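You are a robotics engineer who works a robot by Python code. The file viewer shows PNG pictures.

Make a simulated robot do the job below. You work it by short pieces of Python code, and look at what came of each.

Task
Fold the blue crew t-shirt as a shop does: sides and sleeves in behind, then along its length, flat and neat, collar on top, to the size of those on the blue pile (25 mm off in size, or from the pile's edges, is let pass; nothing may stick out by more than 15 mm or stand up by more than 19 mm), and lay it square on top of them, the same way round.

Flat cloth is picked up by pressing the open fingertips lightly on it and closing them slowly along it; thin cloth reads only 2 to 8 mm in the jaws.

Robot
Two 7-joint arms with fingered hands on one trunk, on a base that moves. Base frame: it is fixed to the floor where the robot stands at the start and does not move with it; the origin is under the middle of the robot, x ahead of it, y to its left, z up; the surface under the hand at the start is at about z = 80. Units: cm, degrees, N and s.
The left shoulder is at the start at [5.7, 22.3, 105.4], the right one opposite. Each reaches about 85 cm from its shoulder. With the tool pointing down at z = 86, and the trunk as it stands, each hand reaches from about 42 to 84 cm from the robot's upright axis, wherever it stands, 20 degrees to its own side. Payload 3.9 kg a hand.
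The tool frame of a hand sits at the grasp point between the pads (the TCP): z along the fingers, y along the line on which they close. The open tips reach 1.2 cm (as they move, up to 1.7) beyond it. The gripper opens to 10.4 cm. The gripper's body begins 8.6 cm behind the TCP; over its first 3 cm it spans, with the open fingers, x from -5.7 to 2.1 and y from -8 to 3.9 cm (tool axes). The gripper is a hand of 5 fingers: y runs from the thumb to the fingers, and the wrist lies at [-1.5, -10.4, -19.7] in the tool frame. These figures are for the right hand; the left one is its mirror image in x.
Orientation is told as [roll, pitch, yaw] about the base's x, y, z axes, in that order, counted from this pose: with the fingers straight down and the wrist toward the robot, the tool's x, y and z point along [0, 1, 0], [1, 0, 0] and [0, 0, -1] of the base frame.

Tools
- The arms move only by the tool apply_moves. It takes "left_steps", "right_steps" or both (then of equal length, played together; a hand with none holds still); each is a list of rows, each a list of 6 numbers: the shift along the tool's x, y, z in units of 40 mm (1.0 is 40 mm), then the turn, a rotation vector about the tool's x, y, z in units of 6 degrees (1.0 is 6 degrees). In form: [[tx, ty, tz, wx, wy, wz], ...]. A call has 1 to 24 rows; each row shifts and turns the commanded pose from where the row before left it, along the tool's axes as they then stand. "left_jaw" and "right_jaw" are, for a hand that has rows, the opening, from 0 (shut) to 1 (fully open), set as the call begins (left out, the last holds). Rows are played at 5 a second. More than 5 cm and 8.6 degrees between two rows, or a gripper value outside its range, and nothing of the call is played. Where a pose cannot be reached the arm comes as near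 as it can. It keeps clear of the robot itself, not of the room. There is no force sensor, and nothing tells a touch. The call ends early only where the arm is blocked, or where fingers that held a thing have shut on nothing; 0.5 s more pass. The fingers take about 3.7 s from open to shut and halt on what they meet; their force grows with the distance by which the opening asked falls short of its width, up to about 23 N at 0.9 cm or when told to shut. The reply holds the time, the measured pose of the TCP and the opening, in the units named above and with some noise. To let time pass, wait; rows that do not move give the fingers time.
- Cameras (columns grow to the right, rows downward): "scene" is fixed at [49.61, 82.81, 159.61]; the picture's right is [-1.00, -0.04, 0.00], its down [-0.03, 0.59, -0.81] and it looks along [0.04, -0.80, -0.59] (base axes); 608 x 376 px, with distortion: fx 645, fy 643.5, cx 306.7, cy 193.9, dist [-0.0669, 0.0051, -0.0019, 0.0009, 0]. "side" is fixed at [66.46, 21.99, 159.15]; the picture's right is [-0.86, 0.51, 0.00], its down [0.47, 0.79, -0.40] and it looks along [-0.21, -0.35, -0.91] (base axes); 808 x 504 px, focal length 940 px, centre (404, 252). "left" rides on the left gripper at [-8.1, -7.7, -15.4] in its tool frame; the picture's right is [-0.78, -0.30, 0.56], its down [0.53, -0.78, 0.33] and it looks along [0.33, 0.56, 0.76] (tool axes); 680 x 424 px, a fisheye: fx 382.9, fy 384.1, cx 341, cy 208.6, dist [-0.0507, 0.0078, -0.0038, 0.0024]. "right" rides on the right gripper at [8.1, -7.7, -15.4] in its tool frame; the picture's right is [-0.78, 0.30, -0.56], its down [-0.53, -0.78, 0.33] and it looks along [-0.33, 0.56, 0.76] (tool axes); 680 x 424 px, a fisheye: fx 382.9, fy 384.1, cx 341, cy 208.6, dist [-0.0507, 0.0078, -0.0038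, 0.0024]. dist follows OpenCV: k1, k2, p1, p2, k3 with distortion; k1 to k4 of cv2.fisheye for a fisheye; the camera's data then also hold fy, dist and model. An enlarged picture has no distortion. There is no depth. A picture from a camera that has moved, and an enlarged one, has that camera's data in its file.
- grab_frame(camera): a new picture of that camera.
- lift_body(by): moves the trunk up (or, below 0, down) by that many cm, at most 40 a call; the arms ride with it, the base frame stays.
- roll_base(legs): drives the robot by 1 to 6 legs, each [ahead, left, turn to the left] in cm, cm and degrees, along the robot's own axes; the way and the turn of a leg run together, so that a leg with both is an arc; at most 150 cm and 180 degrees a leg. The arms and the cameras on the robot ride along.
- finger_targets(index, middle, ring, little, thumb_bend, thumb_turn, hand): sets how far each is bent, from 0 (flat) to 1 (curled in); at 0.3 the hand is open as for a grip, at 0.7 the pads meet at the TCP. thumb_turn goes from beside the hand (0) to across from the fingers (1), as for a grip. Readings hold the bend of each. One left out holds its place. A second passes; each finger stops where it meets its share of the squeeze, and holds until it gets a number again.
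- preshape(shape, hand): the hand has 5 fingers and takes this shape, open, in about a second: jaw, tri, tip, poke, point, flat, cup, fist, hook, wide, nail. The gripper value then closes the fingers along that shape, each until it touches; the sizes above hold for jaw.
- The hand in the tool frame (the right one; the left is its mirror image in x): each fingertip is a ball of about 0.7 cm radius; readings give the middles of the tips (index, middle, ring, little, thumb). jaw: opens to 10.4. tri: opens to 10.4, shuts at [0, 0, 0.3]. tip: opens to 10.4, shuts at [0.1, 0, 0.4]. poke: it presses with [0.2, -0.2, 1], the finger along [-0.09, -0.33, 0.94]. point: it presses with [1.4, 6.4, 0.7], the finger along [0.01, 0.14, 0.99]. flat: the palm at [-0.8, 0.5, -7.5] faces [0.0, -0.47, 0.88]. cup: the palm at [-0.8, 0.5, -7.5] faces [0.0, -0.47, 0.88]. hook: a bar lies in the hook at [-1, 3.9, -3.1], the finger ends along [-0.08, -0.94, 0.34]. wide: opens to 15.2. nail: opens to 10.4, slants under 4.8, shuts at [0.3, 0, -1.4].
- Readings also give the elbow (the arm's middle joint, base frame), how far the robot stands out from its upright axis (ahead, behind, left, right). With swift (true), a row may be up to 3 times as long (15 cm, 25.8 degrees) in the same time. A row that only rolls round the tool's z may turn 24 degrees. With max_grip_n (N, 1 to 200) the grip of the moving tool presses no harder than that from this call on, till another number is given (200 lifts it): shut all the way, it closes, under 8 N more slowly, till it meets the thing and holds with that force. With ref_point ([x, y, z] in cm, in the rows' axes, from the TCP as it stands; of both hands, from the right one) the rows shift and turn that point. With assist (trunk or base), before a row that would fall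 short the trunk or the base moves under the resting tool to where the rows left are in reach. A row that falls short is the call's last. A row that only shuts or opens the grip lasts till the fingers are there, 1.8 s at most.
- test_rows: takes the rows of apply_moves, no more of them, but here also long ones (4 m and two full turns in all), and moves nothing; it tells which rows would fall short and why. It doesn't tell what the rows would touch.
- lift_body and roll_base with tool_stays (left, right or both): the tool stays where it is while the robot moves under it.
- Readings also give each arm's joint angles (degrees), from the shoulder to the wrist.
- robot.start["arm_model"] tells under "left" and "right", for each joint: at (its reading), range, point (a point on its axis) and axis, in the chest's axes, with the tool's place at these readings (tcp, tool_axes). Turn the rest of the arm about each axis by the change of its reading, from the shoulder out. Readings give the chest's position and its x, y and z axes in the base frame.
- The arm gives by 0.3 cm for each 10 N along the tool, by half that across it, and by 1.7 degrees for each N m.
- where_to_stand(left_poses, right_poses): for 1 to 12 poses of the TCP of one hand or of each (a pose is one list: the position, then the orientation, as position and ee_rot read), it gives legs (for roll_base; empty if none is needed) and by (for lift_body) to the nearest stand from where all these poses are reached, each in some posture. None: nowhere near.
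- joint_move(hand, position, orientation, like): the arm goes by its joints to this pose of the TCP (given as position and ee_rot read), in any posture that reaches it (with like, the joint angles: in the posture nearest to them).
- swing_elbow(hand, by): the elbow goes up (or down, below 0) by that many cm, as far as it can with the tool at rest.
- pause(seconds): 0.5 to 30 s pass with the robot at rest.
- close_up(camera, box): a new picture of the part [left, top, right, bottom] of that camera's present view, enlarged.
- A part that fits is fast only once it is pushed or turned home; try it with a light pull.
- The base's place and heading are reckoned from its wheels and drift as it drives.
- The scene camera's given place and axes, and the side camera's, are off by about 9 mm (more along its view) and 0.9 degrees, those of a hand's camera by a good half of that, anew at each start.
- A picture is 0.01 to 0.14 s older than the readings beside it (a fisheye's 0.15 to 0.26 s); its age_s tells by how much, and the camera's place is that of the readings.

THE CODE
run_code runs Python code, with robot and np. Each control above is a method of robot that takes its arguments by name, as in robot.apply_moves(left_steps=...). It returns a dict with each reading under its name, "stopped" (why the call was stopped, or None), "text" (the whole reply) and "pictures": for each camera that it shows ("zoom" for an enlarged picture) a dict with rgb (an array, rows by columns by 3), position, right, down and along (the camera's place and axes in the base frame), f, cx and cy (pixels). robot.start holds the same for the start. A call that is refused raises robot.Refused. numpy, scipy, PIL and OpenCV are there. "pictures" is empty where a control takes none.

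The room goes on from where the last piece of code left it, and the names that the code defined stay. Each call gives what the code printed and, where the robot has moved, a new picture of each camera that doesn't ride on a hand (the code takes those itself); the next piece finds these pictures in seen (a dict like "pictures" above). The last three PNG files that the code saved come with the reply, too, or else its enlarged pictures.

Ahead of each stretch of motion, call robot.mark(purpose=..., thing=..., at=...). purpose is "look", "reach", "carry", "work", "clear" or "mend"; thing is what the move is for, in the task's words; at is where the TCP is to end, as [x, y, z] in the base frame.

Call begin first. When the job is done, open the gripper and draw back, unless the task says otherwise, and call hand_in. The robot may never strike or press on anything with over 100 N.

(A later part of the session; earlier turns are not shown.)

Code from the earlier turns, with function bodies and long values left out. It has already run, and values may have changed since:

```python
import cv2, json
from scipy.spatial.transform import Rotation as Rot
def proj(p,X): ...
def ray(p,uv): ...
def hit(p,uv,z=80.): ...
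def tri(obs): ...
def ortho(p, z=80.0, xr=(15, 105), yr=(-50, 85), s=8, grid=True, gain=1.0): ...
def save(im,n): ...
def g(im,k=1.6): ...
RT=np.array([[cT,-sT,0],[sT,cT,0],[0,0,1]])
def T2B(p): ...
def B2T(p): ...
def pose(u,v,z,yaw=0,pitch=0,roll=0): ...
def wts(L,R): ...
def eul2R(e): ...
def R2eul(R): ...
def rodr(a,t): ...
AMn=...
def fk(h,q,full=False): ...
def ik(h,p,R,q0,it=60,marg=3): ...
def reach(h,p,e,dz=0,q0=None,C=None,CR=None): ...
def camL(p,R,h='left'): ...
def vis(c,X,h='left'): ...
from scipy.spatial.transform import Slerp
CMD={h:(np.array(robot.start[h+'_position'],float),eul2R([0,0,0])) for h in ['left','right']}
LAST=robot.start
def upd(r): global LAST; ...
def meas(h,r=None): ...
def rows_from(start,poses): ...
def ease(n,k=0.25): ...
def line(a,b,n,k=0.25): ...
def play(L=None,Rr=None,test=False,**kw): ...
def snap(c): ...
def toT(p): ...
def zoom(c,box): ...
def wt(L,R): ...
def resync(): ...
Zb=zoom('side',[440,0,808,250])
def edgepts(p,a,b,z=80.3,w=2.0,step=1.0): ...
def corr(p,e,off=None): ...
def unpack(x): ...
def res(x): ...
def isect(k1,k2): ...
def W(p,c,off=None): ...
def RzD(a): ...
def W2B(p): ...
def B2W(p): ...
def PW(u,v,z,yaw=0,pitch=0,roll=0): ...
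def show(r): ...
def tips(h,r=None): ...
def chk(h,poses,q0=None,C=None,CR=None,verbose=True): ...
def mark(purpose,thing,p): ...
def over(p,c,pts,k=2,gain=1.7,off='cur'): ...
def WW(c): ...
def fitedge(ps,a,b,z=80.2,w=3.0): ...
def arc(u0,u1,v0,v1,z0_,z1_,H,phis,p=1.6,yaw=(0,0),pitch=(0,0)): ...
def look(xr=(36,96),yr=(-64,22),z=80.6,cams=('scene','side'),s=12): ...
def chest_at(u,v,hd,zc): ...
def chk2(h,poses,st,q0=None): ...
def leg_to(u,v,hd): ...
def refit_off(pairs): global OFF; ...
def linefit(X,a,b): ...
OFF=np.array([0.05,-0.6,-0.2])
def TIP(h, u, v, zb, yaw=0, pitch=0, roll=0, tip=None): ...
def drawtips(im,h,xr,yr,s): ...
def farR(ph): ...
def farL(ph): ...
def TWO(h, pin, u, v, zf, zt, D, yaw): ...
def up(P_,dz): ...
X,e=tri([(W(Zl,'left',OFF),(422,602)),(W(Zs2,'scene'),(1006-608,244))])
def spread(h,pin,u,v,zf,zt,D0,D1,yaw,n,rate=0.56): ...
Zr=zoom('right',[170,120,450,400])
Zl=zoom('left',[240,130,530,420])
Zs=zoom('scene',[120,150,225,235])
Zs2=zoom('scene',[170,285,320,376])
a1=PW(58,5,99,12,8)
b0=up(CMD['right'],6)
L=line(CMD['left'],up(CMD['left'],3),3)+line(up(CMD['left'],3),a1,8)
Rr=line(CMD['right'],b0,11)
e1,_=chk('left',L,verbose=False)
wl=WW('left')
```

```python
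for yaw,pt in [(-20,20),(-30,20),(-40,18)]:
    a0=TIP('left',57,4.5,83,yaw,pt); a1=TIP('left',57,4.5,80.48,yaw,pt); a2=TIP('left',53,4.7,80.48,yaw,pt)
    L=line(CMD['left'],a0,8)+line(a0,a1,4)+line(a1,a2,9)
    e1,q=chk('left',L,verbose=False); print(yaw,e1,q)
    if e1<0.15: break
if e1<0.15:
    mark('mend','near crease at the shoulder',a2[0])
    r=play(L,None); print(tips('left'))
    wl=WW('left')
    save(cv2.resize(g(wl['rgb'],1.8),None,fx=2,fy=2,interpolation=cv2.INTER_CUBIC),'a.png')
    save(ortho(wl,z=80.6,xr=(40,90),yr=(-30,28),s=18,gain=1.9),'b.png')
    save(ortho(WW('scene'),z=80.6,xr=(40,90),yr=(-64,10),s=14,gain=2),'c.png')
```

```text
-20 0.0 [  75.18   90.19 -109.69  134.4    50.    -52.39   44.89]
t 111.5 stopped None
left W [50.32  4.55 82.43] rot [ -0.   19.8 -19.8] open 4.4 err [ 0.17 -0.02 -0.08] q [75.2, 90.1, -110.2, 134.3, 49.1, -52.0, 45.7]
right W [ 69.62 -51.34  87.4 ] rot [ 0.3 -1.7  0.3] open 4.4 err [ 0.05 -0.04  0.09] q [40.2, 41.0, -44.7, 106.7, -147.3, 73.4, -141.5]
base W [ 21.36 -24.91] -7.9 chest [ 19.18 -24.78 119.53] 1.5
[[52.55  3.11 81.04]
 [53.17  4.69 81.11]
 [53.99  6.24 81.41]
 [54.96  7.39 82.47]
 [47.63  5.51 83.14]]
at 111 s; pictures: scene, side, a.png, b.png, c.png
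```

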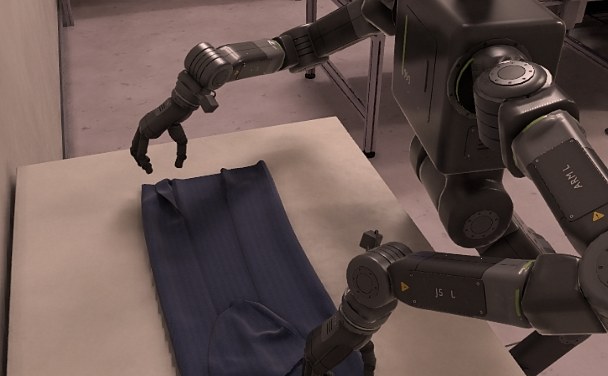

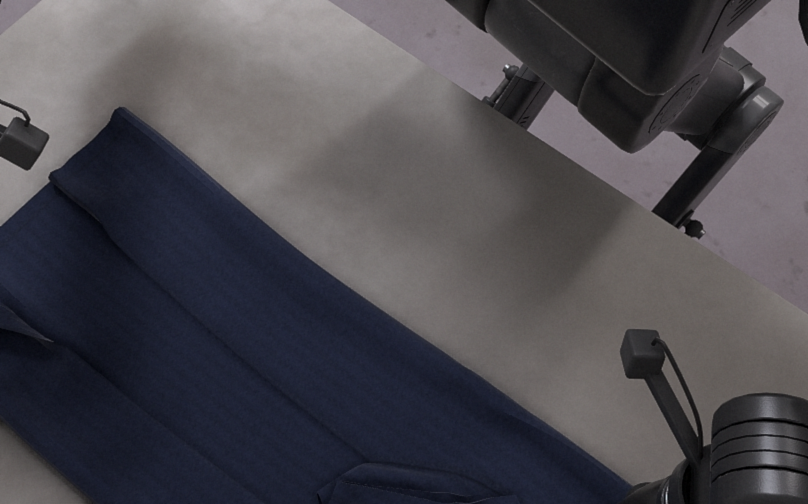

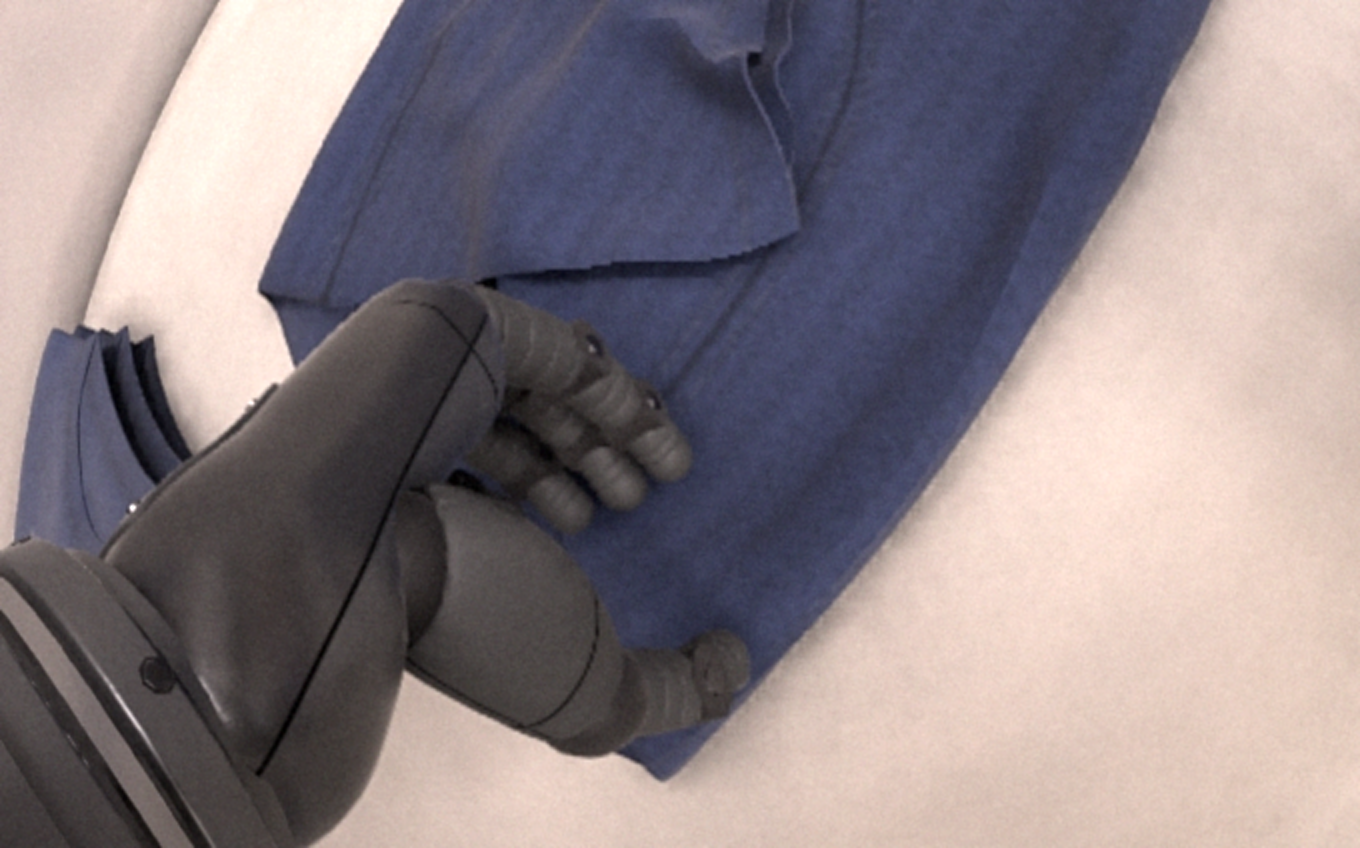

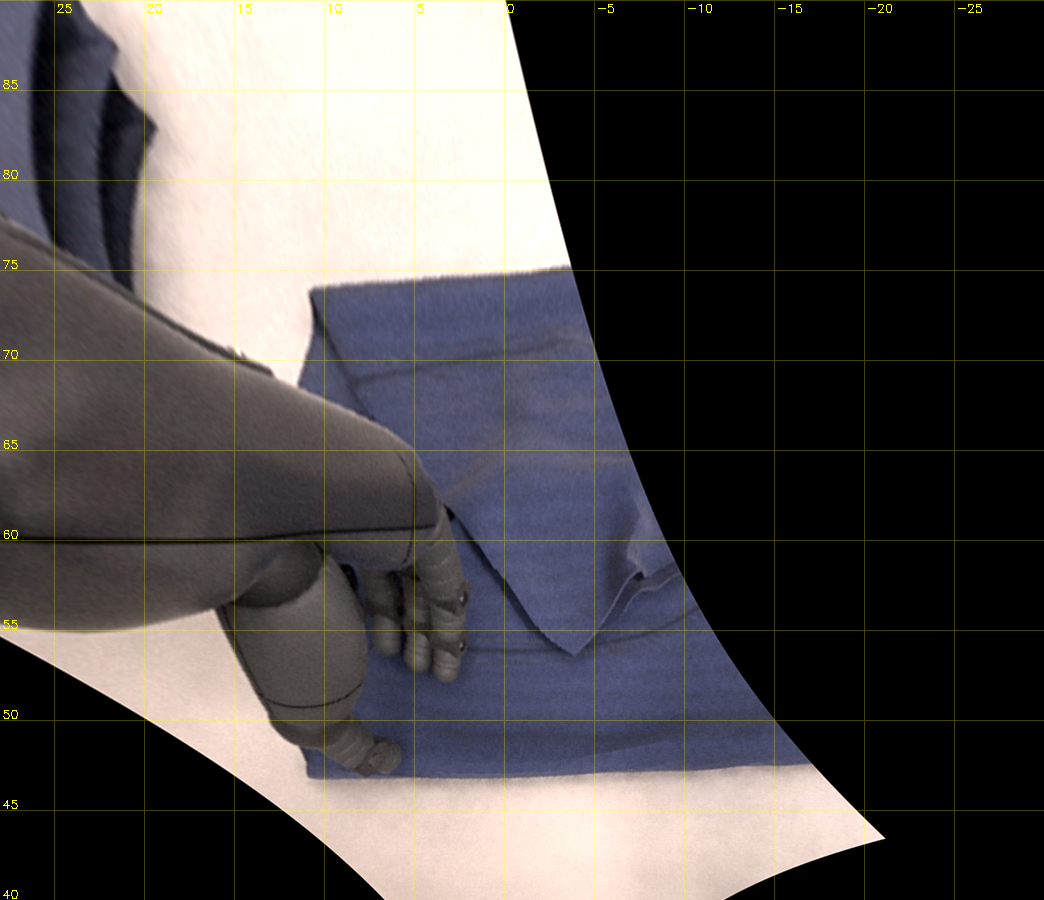

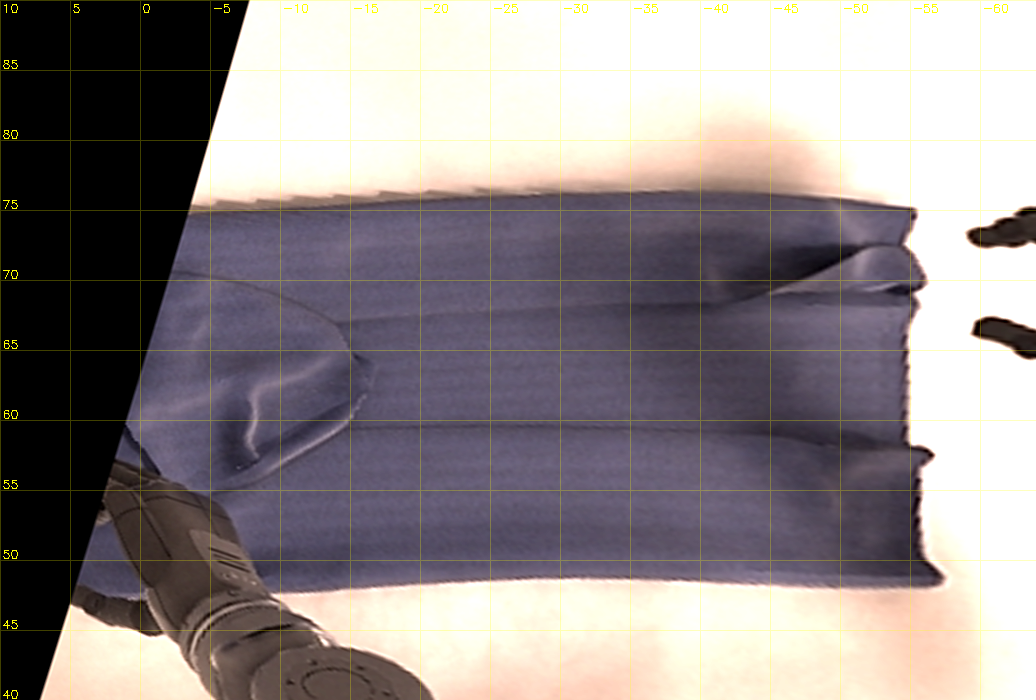

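```python
def elbowW(h,q,st):
    C,CR=chest_at(*st); ps=fk(h,q,True)[2]; return B2W(C+CR@ps[3]),B2W(C+CR@ps[5])
def seq(h,poses,st,q):
    C,CR=chest_at(*st); es=[]
    for p,R in poses:
        q,e=ik(h,CR.T@(p-C),CR.T@R,q); es.append(e)
    return round(float(max(es)),1),q
st0=(21.4,-24.9,-7.9,119.4)
for yl,yr_ in [(-90,90),(-80,80)]:
    print(yl,yr_)
    gl=PW(53,-52,81.5,yl); gr=PW(69.8,-52,81.5,yr_)
    for h,gp in [('left',gl),('right',gr)]:
        e,q=seq(h,line(up(CMD[h],6),up(gp,5),20)+[gp],st0,np.array(LAST[h+'_joint angles'])); print(h,'grasp',e,q,elbowW(h,q,st0))
        y=yl if h=='left' else yr_; u=53 if h=='left' else 69.8
        e,q=seq(h,line(gp,PW(u,-36,101,y),8),st0,q); print('  lift',e,q)
        st1=(21.4,0,-7.9,119.4)
        e,q=seq(h,line(PW(u,-11,101,y),PW(u-1,1,83,y),8)+line(PW(u-1,1,83,y),PW(u-1,8,86,y),4),st1,q); print('  lay',e,q,elbowW(h,q,st1))
q_=W(Zb,'side'); print('base outline',hit(q_,[(625,390),(85,160),(420,122),(600,490)],18))
```

```text
-90 90
left grasp 0.8 [  82.41   -8.31 -113.76   79.6    74.05  -30.23   16.24] (array([ 56.77, -13.91, 113.47]), array([ 54.5 , -41.55, 101.22]))
  lift 0.0 [ 107.04   23.38 -103.57  117.76   90.73  -40.81   14.27]
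  lay 0.0 [ 100.68   53.6  -132.04  129.51   75.33  -23.33   -6.68] (array([ 50.23,  44.23, 121.32]), array([ 53.5 ,  18.45, 105.72]))
right grasp 10.5 [  90.26   32.32 -144.     61.48 -161.    -50.46 -134.27] (array([ 45.95, -67.52, 117.09]), array([ 67.59, -66.41,  95.9 ]))
  lift 7.6 [ 120.58   20.17 -144.     85.29 -161.    -41.04 -108.  ]
  lay 5.9 [ 104.29   -9.54 -144.     70.48 -161.    -26.36  -98.53] (array([ 52.49, -20.19, 124.86]), array([ 68.72,  -4.15, 104.92]))
-80 80
left grasp 0.9 [  83.22   -8.87 -114.98   82.83   59.27  -33.35   39.7 ] (array([ 56.74, -14.21, 113.88]), array([ 52.66, -41.45, 101.22]))
  lift 0.0 [ 110.01   22.41 -105.92  121.02   80.03  -41.12   34.23]
  lay 0.0 [ 101.05   54.07 -133.82  132.89   52.61  -24.52   22.33] (array([ 50.01,  44.46, 121.37]), array([ 51.66,  18.55, 105.72]))
right grasp 9.3 [  93.77   35.53 -144.     71.43 -161.    -37.56 -129.98] (array([ 44.86, -68.94, 118.79]), array([ 65.43, -65.02,  96.89]))
  lift 6.5 [ 122.66   22.04 -144.     91.45 -161.    -30.7  -102.44]
  lay 5.2 [ 105.79   -9.65 -144.     74.21 -161.    -18.55  -90.28] (array([ 52.33, -20.11, 125.69]), array([ 67.4 ,  -3.78, 105.08]))
base outline [[-21.08  -7.86  18.  ]
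 [-10.49 -57.13  18.  ]
 [-32.75 -36.38  18.  ]
 [-11.83  -4.59  18.  ]]
at 111 s; pictures: none, as the robot has not moved
```

```python
rng=np.random.default_rng(0)
def sols(h,P_,st,n=40):
    C,CR=chest_at(*st); out=[]; rg=AMn[h]['rg']
    for i in range(n):
        q,e=ik(h,CR.T@(P_[0]-C),CR.T@P_[1],rng.uniform(rg[:,0],rg[:,1]),it=80)
        if e<0.05: out.append(q)
    return out
def marg(h,q): rg=AMn[h]['rg']; return np.minimum(q-rg[:,0],rg[:,1]-q).min()
for h,u,y in [('right',69.8,90),('right',53,90),('right',53,-90),('left',69.8,-90)]:
    S_=sols(h,PW(u,-52,81.5,y),st0); S_.sort(key=lambda q:-marg(h,q)); print(h,u,y,len(S_))
    for q in S_[:8]: print('   ',q.round(0),round(marg(h,q)),elbowW(h,q,st0)[0].round(0))
```

```text
right 69.8 90 15
    [ 77.  37. -99.  61. -52.  63.  90.] 48 [ 44. -69. 112.]
    [ 69.  37. -82.  61. 115. -69. -86.] 46 [ 43. -69. 109.]
    [  81.   36. -108.   61.  -44.   60.   88.] 39 [ 44. -69. 114.]
    [ 54.  32. -50.  61.  91. -83. -82.] 32 [ 41. -66. 103.]
    [ 52.  30. -44.  61.  86. -86. -82.] 29 [ 41. -65. 102.]
    [ 45.  20. -20.  61.  66. -98. -85.] 17 [ 41. -61.  98.]
    [  44.   16.  -12.   61. -122.  102.   93.] 13 [ 41. -59.  97.]
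    [  43.   10.   -2.   61. -133.  107.   89.] 8 [ 42. -56.  96.]
right 53 90 17
    [ 71.  64. -97. 105. -68.  50. 106.] 39 [ 31. -78. 113.]
    [ 69.  64. -95. 105. -69.  51. 107.] 39 [ 31. -78. 113.]
    [ 33.  58. -48. 105. -85.  70. 112.] 39 [ 27. -76. 104.]
    [ 25.  52. -35. 105.  89. -78. -68.] 37 [ 26. -74. 101.]
    [ 20.  47. -26. 105. -95.  84. 112.] 31 [ 26. -72.  98.]
    [ 16.  40. -17. 105.  79. -93. -69.] 22 [ 26. -69.  95.]
    [  94.   59. -128.  105.  -52.   39.   97.] 19 [ 35. -77. 119.]
    [ 15.  36. -12. 105.  76. -97. -71.] 18 [ 26. -67.  94.]
right 53 -90 16
    [  93.   29. -130.  117. -111.   92.   -4.] 17 [ 47. -66. 119.]
    [  82.   35. -116.  117. -118.  103.   -9.] 12 [ 45. -68. 114.]
    [  76.   37. -108.  117. -123.  108.  -13.] 7 [ 43. -69. 111.]
    [  73.   38. -105.  117. -124.  110.  -14.] 5 [ 43. -69. 110.]
    [  72.   38. -104.  117.   55. -111.  166.] 4 [ 43. -69. 110.]
    [   4.  -14.  -10.  117.  -55. -111.   67.] 4 [ 24. -40.  88.]
    [   4.  -14.  -10.  117.  -55. -111.   67.] 4 [ 24. -40.  88.]
    [   3.  -19.   -6.  117.  121.  106. -116.] 4 [ 24. -37.  88.]
left 69.8 -90 12
    [ 71. -17. -89.  30. 100. -48. -47.] 6 [ 53. -18. 109.]
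    [  75.  -17. -101.   30.  -66.   45.  132.] 6 [ 54. -18. 110.]
    [ 68. -17. -79.  30. -90.  51. 134.] 6 [ 53. -18. 108.]
    [ 68. -17. -78.  30.  88. -51. -46.] 6 [ 53. -18. 107.]
    [ 68. -17. -77.  30.  88. -51. -46.] 6 [ 53. -18. 107.]
    [ 67. -17. -75.  30.  86. -52. -46.] 6 [ 53. -18. 107.]
    [  61.  -20.  -53.   30. -117.   59.  132.] 3 [ 51. -19. 105.]
    [ 61. -20. -51.  30.  61. -59. -49.] 3 [ 51. -19. 105.]
at 111 s; pictures: none, as the robot has not moved
```

```python
wr=WW('right'); Zr=zoom('right',[170,140,430,400]); Zs=zoom('scene',[125,165,205,235])
save(ortho(wr,z=81.2,xr=(58,80),yr=(-60,-37),s=36,gain=2.2),'a.png')
save(ortho(W(Zs,'scene'),z=81.2,xr=(58,80),yr=(-60,-37),s=36,gain=2.5),'b.png'); save(g(Zs['rgb'],2.6),'c.png')
```

```text
at 111 s; pictures: a.png, b.png, c.png
```

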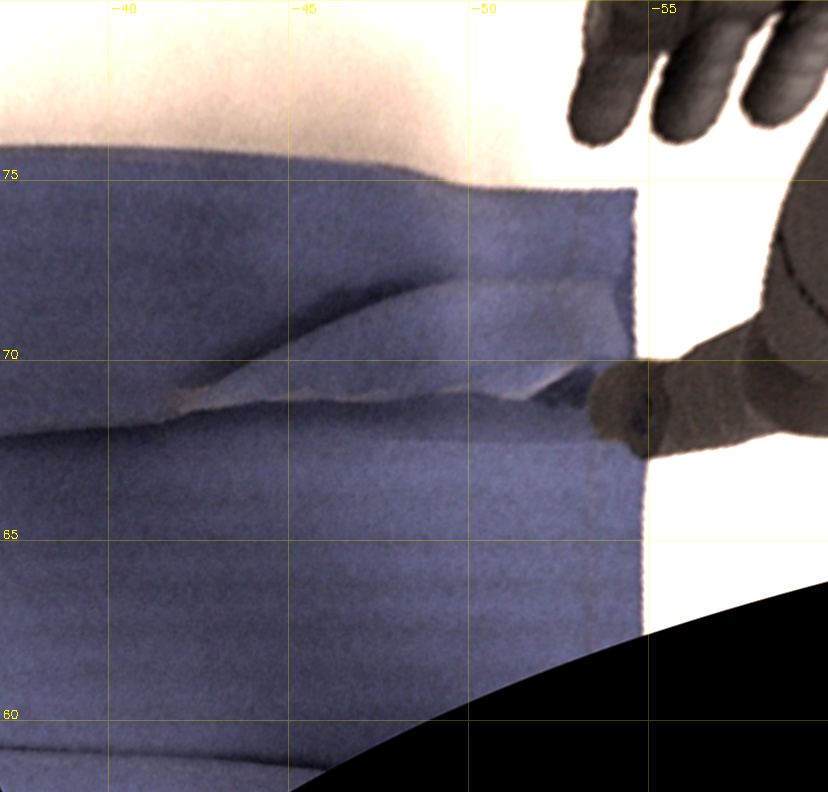

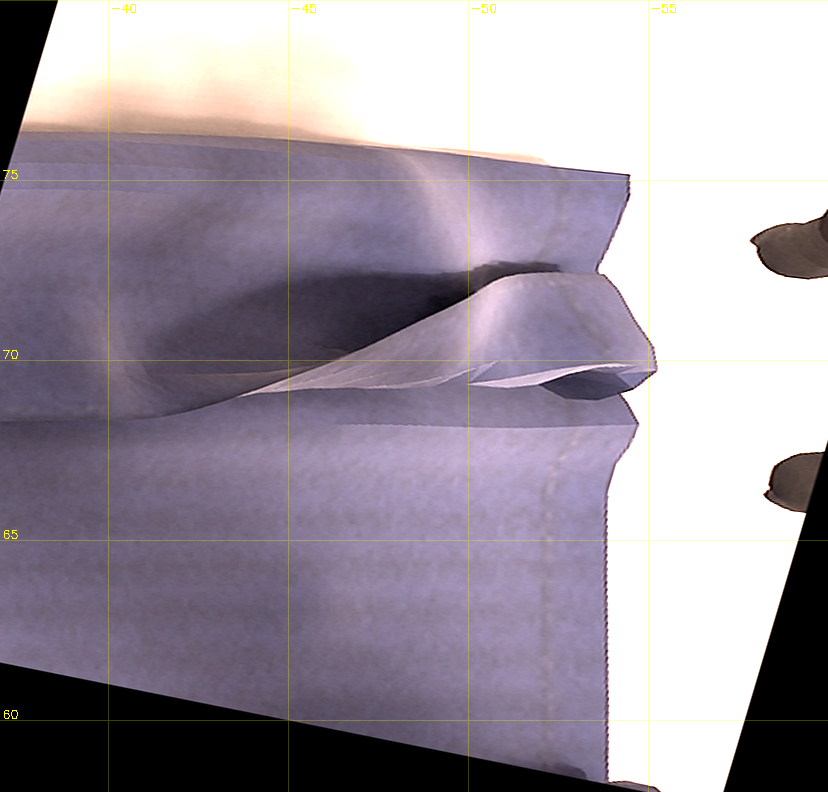

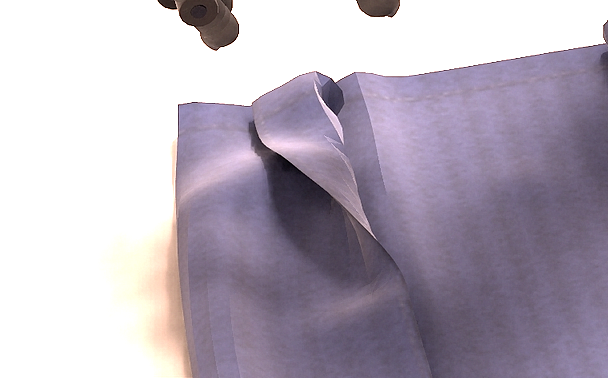

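```python
b1=TWO('right','f',74.9,-48.2,80.40,80.56,2.4,12)
a1=PW(54,-12,92,-35,5)
L=line(CMD['left'],up(CMD['left'],4),4)+line(up(CMD['left'],4),a1,9); Rr=line(CMD['right'],up(b1,3),8)+line(up(b1,3),b1,5)
e1,_=chk('left',L,verbose=False); e2,_=chk('right',Rr,verbose=False); print(e1,e2)
mark('mend','folded-back far hem corner',b1[0])
r=play(L,Rr,right_jaw=0.09,left_jaw=0.38); print(tips('right'))
Zs0=zoom('scene',[125,155,215,235])
r=robot.finger_targets(thumb_bend=0.12,hand='right'); upd(r); print(tips('right'),r['right_bend'])
Zr=zoom('right',[170,140,450,420]); Zs=zoom('scene',[125,155,215,235])
save(g(Zr['rgb'],2.2),'a.png'); save(np.hstack([g(Zs0['rgb'],2.6),g(Zs['rgb'],2.6)]),'b.png')
```

```text
1.4 0.0
t 113.9 stopped None
left W [52.63 -4.84 89.43] rot [ -0.6  11.6 -28.8] open 4.06 err [-1.39  7.15 -2.57] q [86.0, 79.9, -107.4, 143.8, 50.6, -60.3, 52.8]
right W [ 73.82 -48.2   83.5 ] rot [ 0.   1.7 12.2] open 0.78 err [ 0.09 -0.01  1.97] q [47.7, 34.4, -53.0, 90.3, -138.8, 64.5, -155.8]
base W [ 21.36 -24.91] -7.9 chest [ 19.23 -24.76 119.44] 1.5
[[ 74.72 -47.37  83.06]
 [ 75.2  -49.06  83.07]
 [ 75.67 -50.62  83.44]
 [ 76.06 -52.05  84.69]
 [ 72.6  -48.45  83.26]]
[[ 74.76 -47.42  83.01]
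 [ 75.24 -49.1   83.02]
 [ 75.71 -50.67  83.39]
 [ 76.1  -52.1   84.64]
 [ 67.19 -50.64  84.03]] [0.66, 0.66, 0.66, 0.66, 0.17, 1.0]
at 115 s; pictures: scene, side, a.png, b.png
```

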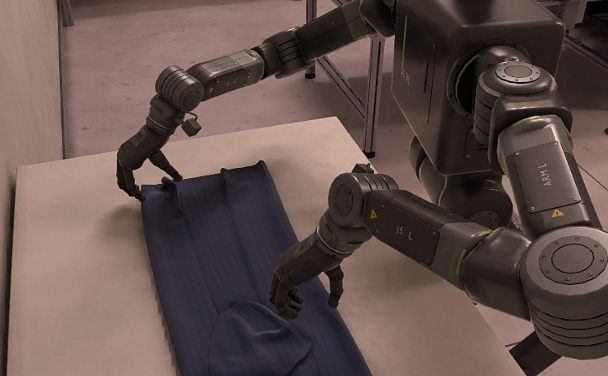

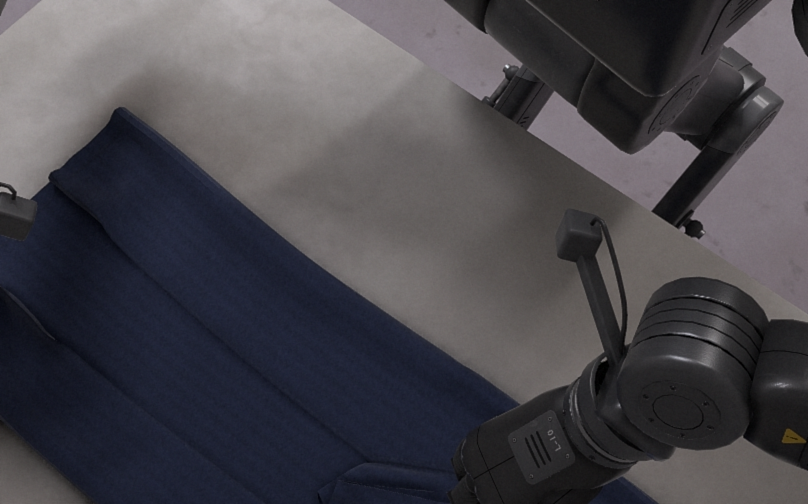

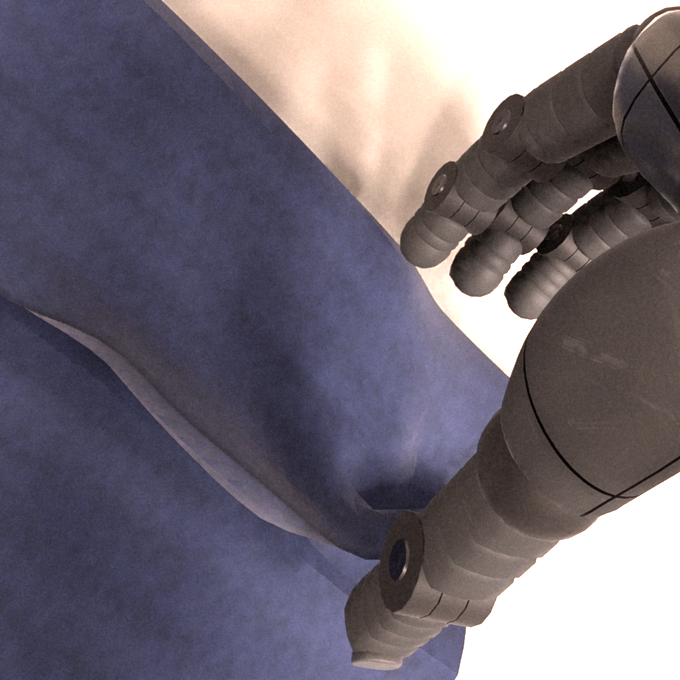

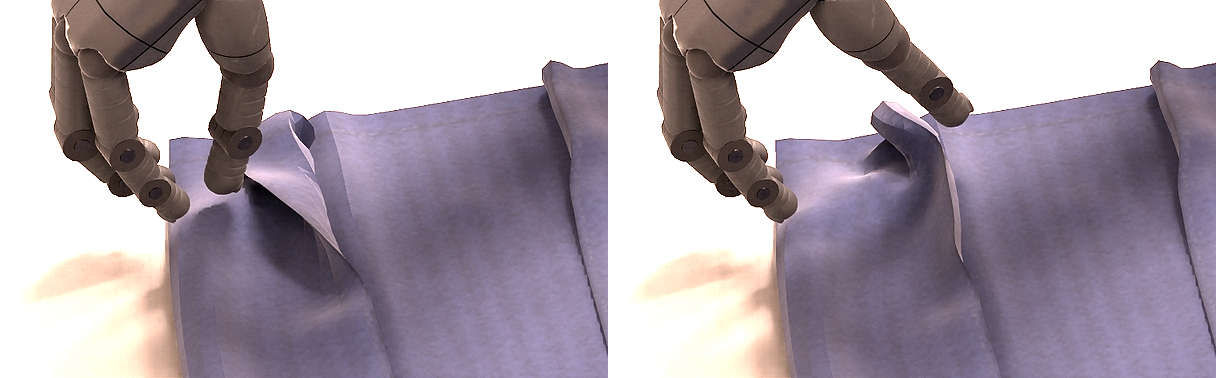

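```python
resync()
_play=play
def play(L=None,Rr=None,test=False,**kw):
    r=_play(L,Rr,test,**kw)
    if not test:
        bad=[h for h in ['left','right'] if np.linalg.norm(meas(h)[0]-CMD[h][0])>0.9]
        if bad or r['stopped']:
            print('!! off',bad,r['text'][:300]); resync(); raise RuntimeError('short')
    return r
b1=TWO('right','f',74.4,-51.6,80.38,80.58,2.4,6)
b0=up(CMD['right'],2.0)
Rr=line(CMD['right'],b0,3)+line(b0,up(b1,3.8),8)+line(up(b1,3.8),b1,6)
print(chk('right',Rr,verbose=False))
mark('mend','folded-back far hem corner',b1[0])
r=play(None,Rr[:3]); r=play(None,Rr[3:],right_jaw=0.09); print(tips('right'))
Zs0=zoom('scene',[125,155,215,235])
r=robot.finger_targets(thumb_bend=0.12,hand='right'); upd(r); print(tips('right'),r['right_bend'])
Zr=zoom('right',[170,140,450,420]); Zs=zoom('scene',[125,155,215,235])
save(g(Zr['rgb'],2.2),'a.png'); save(np.hstack([g(Zs0['rgb'],2.6),g(Zs['rgb'],2.6)]),'b.png')
```

```text
(np.float64(0.0), array([  45.44,   36.29,  -52.13,   88.7 , -140.93,   63.65, -152.11]))
t 116.1 stopped None
left W [52.66 -4.83 89.43] rot [ -0.6  11.6 -28.7] open 4.06 err [0.   0.01 0.  ] q [86.0, 79.9, -107.4, 143.8, 50.7, -60.3, 52.7]
right W [ 73.85 -48.23  85.49] rot [ 0.   1.7 12.2] open 7.01 err [-0.01  0.01  0.04] q [49.4, 35.0, -52.6, 92.0, -137.5, 67.0, -155.4]
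base W [ 21.36 -24.91] -7.9 chest [ 19.26 -24.77 119.45] 1.5
t 119.2 stopped None
left W [52.64 -4.84 89.44] rot [ -0.6  11.6 -28.7] open 4.06 err [-0.01  0.    0.01] q [86.0, 79.9, -107.4, 143.8, 50.7, -60.3, 52.7]
right W [ 73.18 -51.43  81.55] rot [0.  3.2 6.1] open 0.78 err [-0.07  0.04  0.02] q [46.1, 36.9, -53.3, 89.2, -140.4, 63.7, -151.4]
base W [ 21.36 -24.91] -7.9 chest [ 19.24 -24.79 119.45] 1.5
[[ 74.32 -50.71  81.1 ]
 [ 74.43 -52.41  81.17]
 [ 74.77 -54.04  81.46]
 [ 75.03 -55.5   82.7 ]
 [ 71.92 -51.61  81.34]]
[[ 74.33 -50.72  81.11]
 [ 74.43 -52.43  81.18]
 [ 74.77 -54.05  81.47]
 [ 75.03 -55.51  82.71]
 [ 66.37 -53.05  82.31]] [0.66, 0.67, 0.66, 0.66, 0.18, 1.0]
at 121 s; pictures: scene, side, a.png, b.png
```

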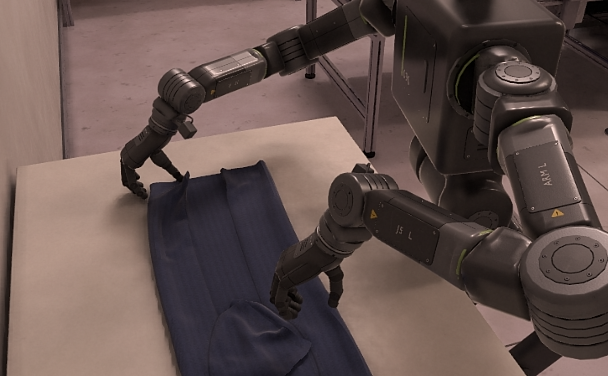

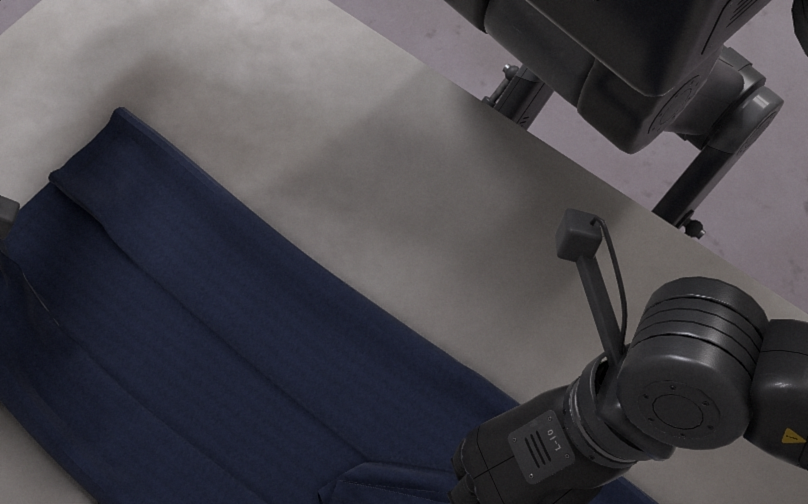

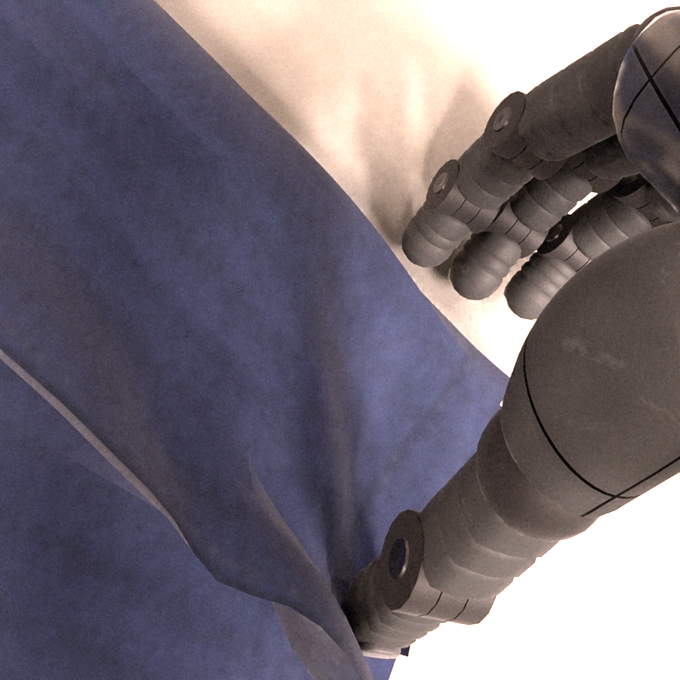

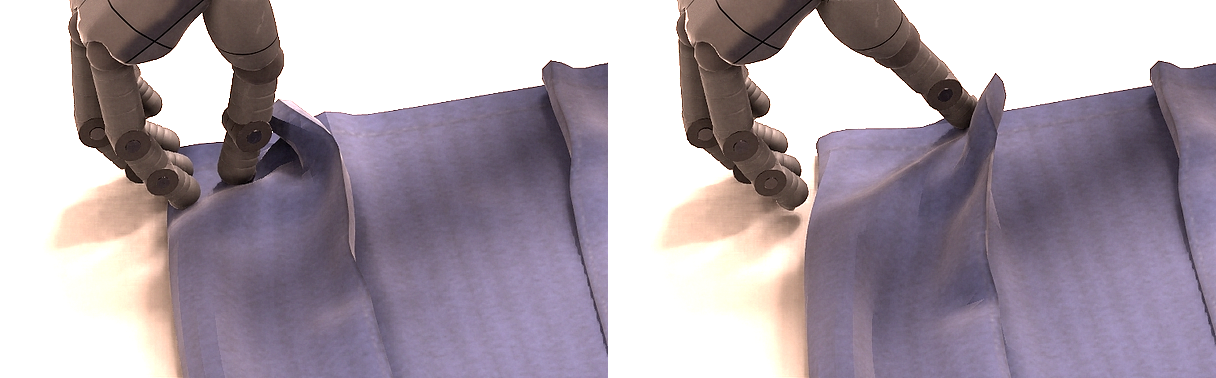

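```python
p0,R_=CMD['right']; d=RT@np.array([-2.6,-0.3,1.2]); b0=(p0+d,R_); b1=(p0+RT@np.array([-4,-1,16]),R_)
Rr=line(CMD['right'],b0,5)+line(b0,b1,7)
print(chk('right',Rr,verbose=False))
mark('clear','far hem corner',b1[0])
r=play(None,Rr)
Zs=zoom('scene',[125,145,275,240]); save(g(Zs['rgb'],2.6),'a.png')
save(ortho(WW('scene'),z=80.4,xr=(40,90),yr=(-64,10),s=14,gain=2),'b.png')
save(ortho(WW('right'),z=80.4,xr=(40,90),yr=(-64,10),s=14,gain=2),'c.png')
```

```text
(np.float64(0.0), array([  56.83,   44.76,  -46.36,  106.96, -128.23,   83.95, -147.63]))
t 123.5 stopped None
left W [52.64 -4.85 89.44] rot [ -0.6  11.6 -28.8] open 4.06 err [-0.02 -0.02  0.01] q [86.2, 80.0, -107.2, 143.9, 50.9, -60.4, 52.6]
right W [ 69.23 -52.42  97.58] rot [0.  3.2 6. ] open 7.04 err [-0.02  0.03  0.05] q [56.7, 44.4, -45.5, 107.3, -128.2, 85.1, -147.8]
base W [ 21.36 -24.91] -7.9 chest [ 19.25 -24.8  119.33] 1.6
at 123 s; pictures: scene, side, a.png, b.png, c.png
```

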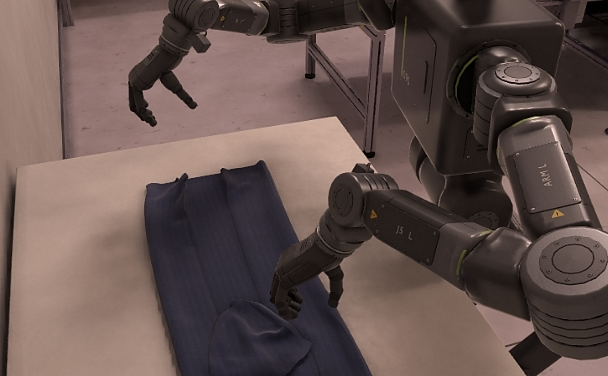

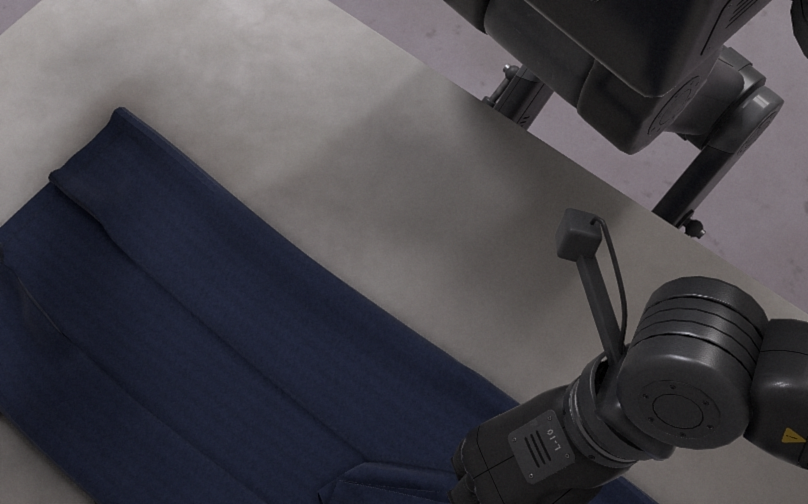

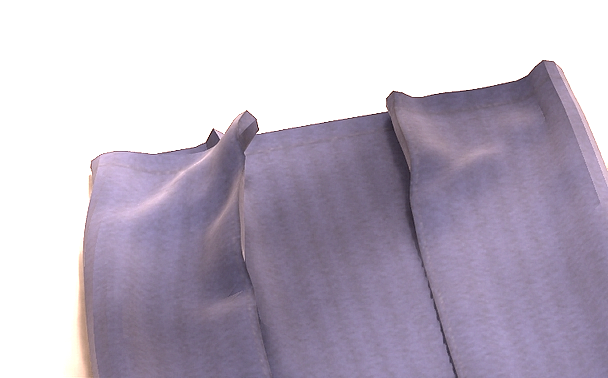

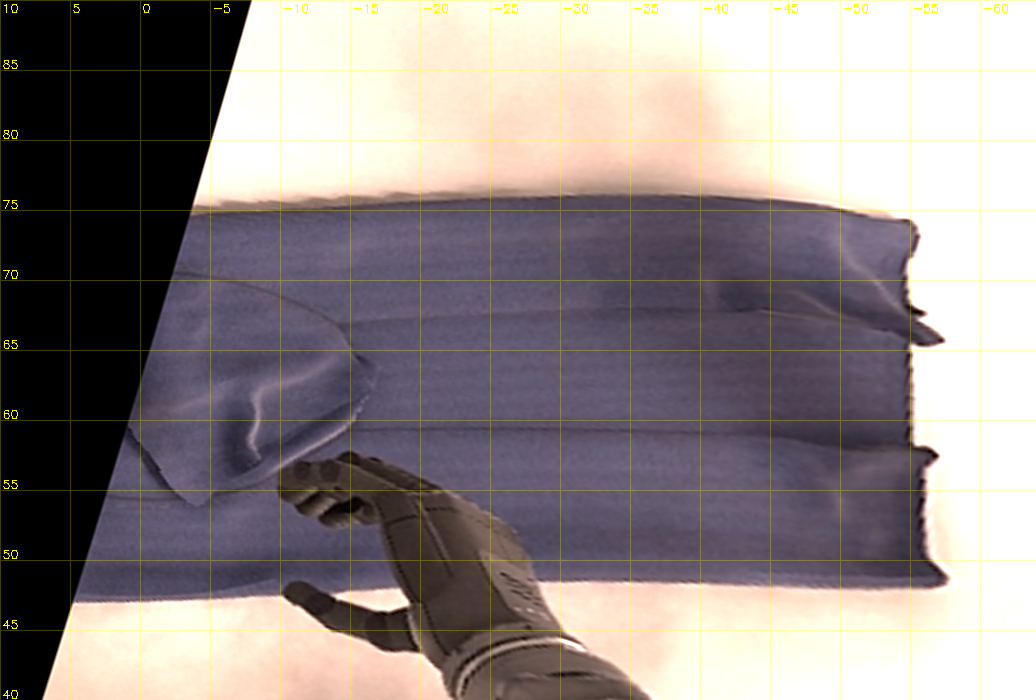

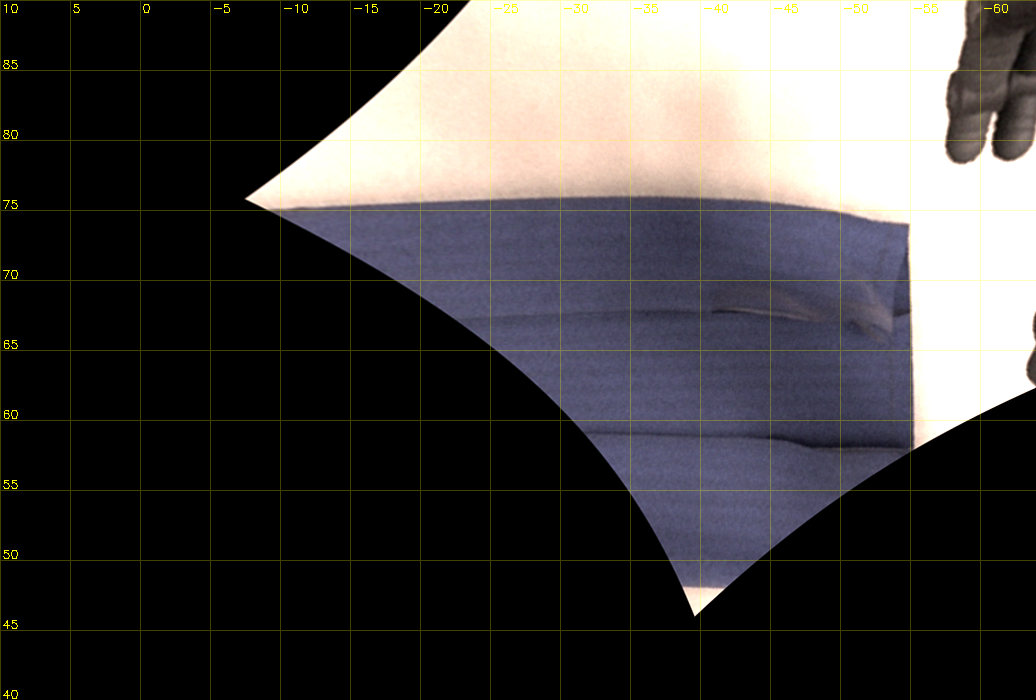

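```python
def runseq(h,q,stages,verbose=True):
    for nm,st,poses in stages:
        C,CR=chest_at(*st); es=[]; mm=999
        for p,R in poses:
            q,e=ik(h,CR.T@(p-C),CR.T@R,q); es.append(e); mm=min(mm,marg(h,q))
        if verbose: print('  ',h,nm,'err',round(max(es),1),'marg',round(mm),q.round(0),'elbow',elbowW(h,q,st)[0].round(0))
    return q
def poly(*ps,n=6):
    out=[]
    for a,b in zip(ps[:-1],ps[1:]): out+=line(a,b,n)
    return out
st1=(21.4,0,-7.9,119.4); st2=(22,28,20,119.4)
def stages(h):
    y=-90 if h=='left' else 90; u=53 if h=='left' else 69.8; ub=51.5 if h=='left' else 71; 
    return [('graspA',st0,poly(PW(u,-51.5,90,y),PW(u,-51.5,81.5,y))),('liftA',st0,poly(PW(u,-51.5,81.5,y),PW(u,-36,101,y))),
     ('layA',st1,poly(PW(u,-11,101,y),PW(u-1,1,83,y),PW(u-1,8,88,y))),('graspB',st1,poly(PW(u-1,8,88,y),PW(ub,-21,88,y),PW(ub,-21,82,y))),
     ('liftB',st1,poly(PW(ub,-21,82,y),PW(ub,-5,105,y),PW(ub+4,8,121,y))),('layB',st2,poly(PW(ub+16,25,121,y),PW(ub+16,54,87,y),PW(ub+16,58,92,y)))]
for q in [np.array([77,37,-99,61,-52,63,90.]),np.array([69,37,-82,61,115,-69,-86.])]:
    runseq('right',q,stages('right')); print()
Lp=poly(CMD['left'],PW(60,-22,92,-60,0),PW(53,-51.5,88,-90),n=8)
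runseq('left',np.array(LAST['left_joint angles']),[('go',st0,Lp)]+stages('left'))
```

```text
right graspA err 0.0 marg 48 [ 77.  37. -99.  62. -52.  62.  91.] elbow [ 44. -69. 112.]
   right liftA err 0.0 marg 47 [ 98.  29. -99.  79. -53.  63. 124.] elbow [ 48. -65. 123.]
   right layA err 0.0 marg 24 [  86.    1. -105.   66.  -61.   45.  132.] elbow [ 53. -26. 116.]
   right graspB err 0.0 marg 29 [  78.   32. -100.   63.  -53.   59.   97.] elbow [ 46. -42. 112.]
   right liftB err 0.2 marg 3 [114. -20. -90.  12. -45.  90. 121.] elbow [ 50. -13. 131.]
   right layB err 5.5 marg 5 [ 82.  -5. -84.  21. -70.  51. 126.] elbow [ 60.  23. 114.]

   right graspA err 0.0 marg 42 [ 69.  37. -82.  62. 115. -69. -85.] elbow [ 43. -69. 109.]
   right liftA err 0.0 marg 44 [ 88.  29. -82.  79. 114. -71. -51.] elbow [ 48. -65. 118.]
   right layA err 0.0 marg 25 [ 78.   2. -90.  66. 102. -54. -43.] elbow [ 52. -26. 111.]
   right graspB err 0.0 marg 30 [ 70.  32. -84.  63. 113. -66. -79.] elbow [ 45. -41. 109.]
   right liftB err 0.2 marg 3 [113. -20. -86.  12. 131. -90. -58.] elbow [ 50. -13. 131.]
   right layB err 6.0 marg 5 [ 82.  -6. -83.  20. 109. -54. -55.] elbow [ 60.  24. 114.]

   left go err 0.9 marg 3 [  88.   -5. -107.   86.   77.  -37.   17.] elbow [ 58. -12. 117.]
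   left graspA err 0.0 marg 16 [  81.   -7. -112.   81.   72.  -32.   16.] elbow [ 57. -13. 113.]
   left liftA err 0.0 marg 19 [ 105.   24. -101.  118.   90.  -43.   14.] elbow [ 58.   4. 126.]
   left layA err 0.0 marg 13 [ 100.   56. -127.  131.   80.  -28.  -10.] elbow [ 49.  45. 121.]
   left graspB err 0.0 marg 14 [  82.    3. -112.   95.   62.  -33.   25.] elbow [ 58.  17. 113.]
   left liftB err 0.0 marg 17 [123.  55. -86. 114. 131. -73. -17.] elbow [ 47.  45. 130.]
   left layB err 0.0 marg 21 [ 85.  28. -92.  60. 125. -77. -85.] elbow [ 39.  73. 116.]
at 123 s; pictures: none, as the robot has not moved
```

```python
gr=PW(70.2,-50.5,92,90)
C=np.array(LAST['chest position']); CR=np.array(LAST['chest axes']).T
q,e=ik('right',CR.T@(gr[0]-C),CR.T@gr[1],np.array([77,40,-90,70,-55,70,95.])); print(q,e)
mark('reach','hem of the blue crew t-shirt',gr[0])
r=robot.joint_move(hand='right',position=[float(a) for a in gr[0]],orientation=[float(a) for a in R2eul(gr[1])],like=[float(a) for a in q]); upd(r); CMD['right']=gr; show(r)
```

```text
[ 83.78  40.17 -90.73  69.86 -57.43  70.89 103.58] 0.006326518492100875
t 128.7 stopped None
left W [52.68 -4.86 89.43] rot [ -0.6  11.6 -28.8] open 4.06 err [ 0.02 -0.02  0.  ] q [86.2, 80.0, -107.2, 143.9, 51.0, -60.5, 52.6]
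right W [ 70.21 -50.47  91.96] rot [ 0.  -0.1 90.1] open 7.1 err [ 0.01  0.03 -0.04] q [83.3, 40.6, -89.7, 70.6, -58.1, 71.1, 104.0]
base W [ 21.36 -24.91] -7.9 chest [ 19.31 -24.8  119.31] 1.6
at 129 s; pictures: scene, side
```

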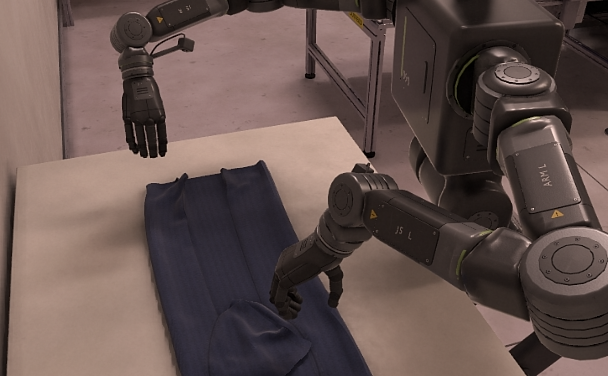

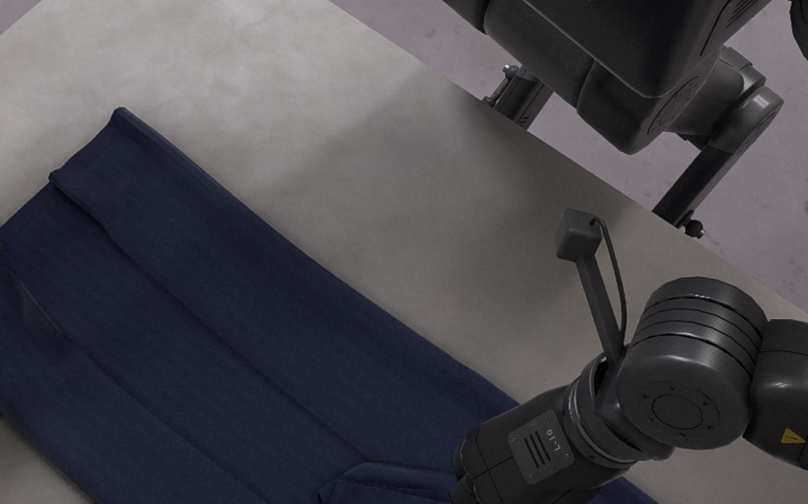

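```python
gl=PW(52.6,-51.2,85,-90); gr=PW(70.3,-50.6,85,90)
def bez(a,m,b,n,k=0.25):
    sl=Slerp([0,1],Rot.from_matrix([a[1],b[1]])); return [((1-s)**2*a[0]+2*s*(1-s)*m+s*s*b[0],sl(min(1,s)).as_matrix()) for s in ease(n,k)]
L=bez(CMD['left'],W2B([63,-18,93]),gl,17); Rr=line(CMD['right'],gr,17)
print(chk('left',L,verbose=False),chk('right',Rr,verbose=False))
r=play(L,Rr,test=True)
if 'every row' in r['text']:
    mark('reach','hem of the blue crew t-shirt',gl[0])
    r=play(L,Rr,left_jaw=0.42,right_jaw=0.42)
    wl=WW('left'); wr=WW('right')
    save(drawtips(ortho(wl,z=80.5,xr=(42,80),yr=(-62,-34),s=22,gain=1.9),'left',(42,80),(-62,-34),22),'a.png')
    save(drawtips(ortho(wr,z=80.5,xr=(42,80),yr=(-62,-34),s=22,gain=1.9),'right',(42,80),(-62,-34),22),'b.png')
```

```text
(np.float64(0.7), array([  82.82,   -4.45, -107.11,   85.49,   72.14,  -37.  ,   16.33])) (np.float64(0.0), array([ 76.51,  37.53, -90.6 ,  64.46, -58.75,  66.96,  97.57]))
every row is in reach
left fingertips at the last pose, as now bent (base frame): [[67.3, -31.8, 84.7], [68.9, -31.2, 84.7], [70.5, -30.6, 85.1], [71.9, -30.4, 86.3], [65.9, -26.5, 84.8]]
right fingertips at the last pose, as now bent (base frame): [[82.4, -21.4, 84.6], [84.0, -20.9, 84.6], [85.5, -20.2, 85.0], [86.9, -19.5, 86.2], [86.8, -28.7, 85.5]]
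t 133.3 stopped None
left W [ 52.49 -51.18  85.08] rot [ -0.1  -0.2 -89.8] open 4.4 err [-0.11  0.02  0.08] q [77.4, -2.5, -100.6, 87.0, 67.2, -43.1, 14.5]
right W [ 70.3  -50.6   85.03] rot [-0.1 -0.2 90.1] open 4.37 err [ 0.   -0.    0.03] q [76.6, 38.1, -90.3, 65.8, -59.1, 66.7, 98.2]
base W [ 21.36 -24.91] -7.9 chest [ 19.39 -25.07 119.27] 1.7
at 133 s; pictures: scene, side, a.png, b.png
```

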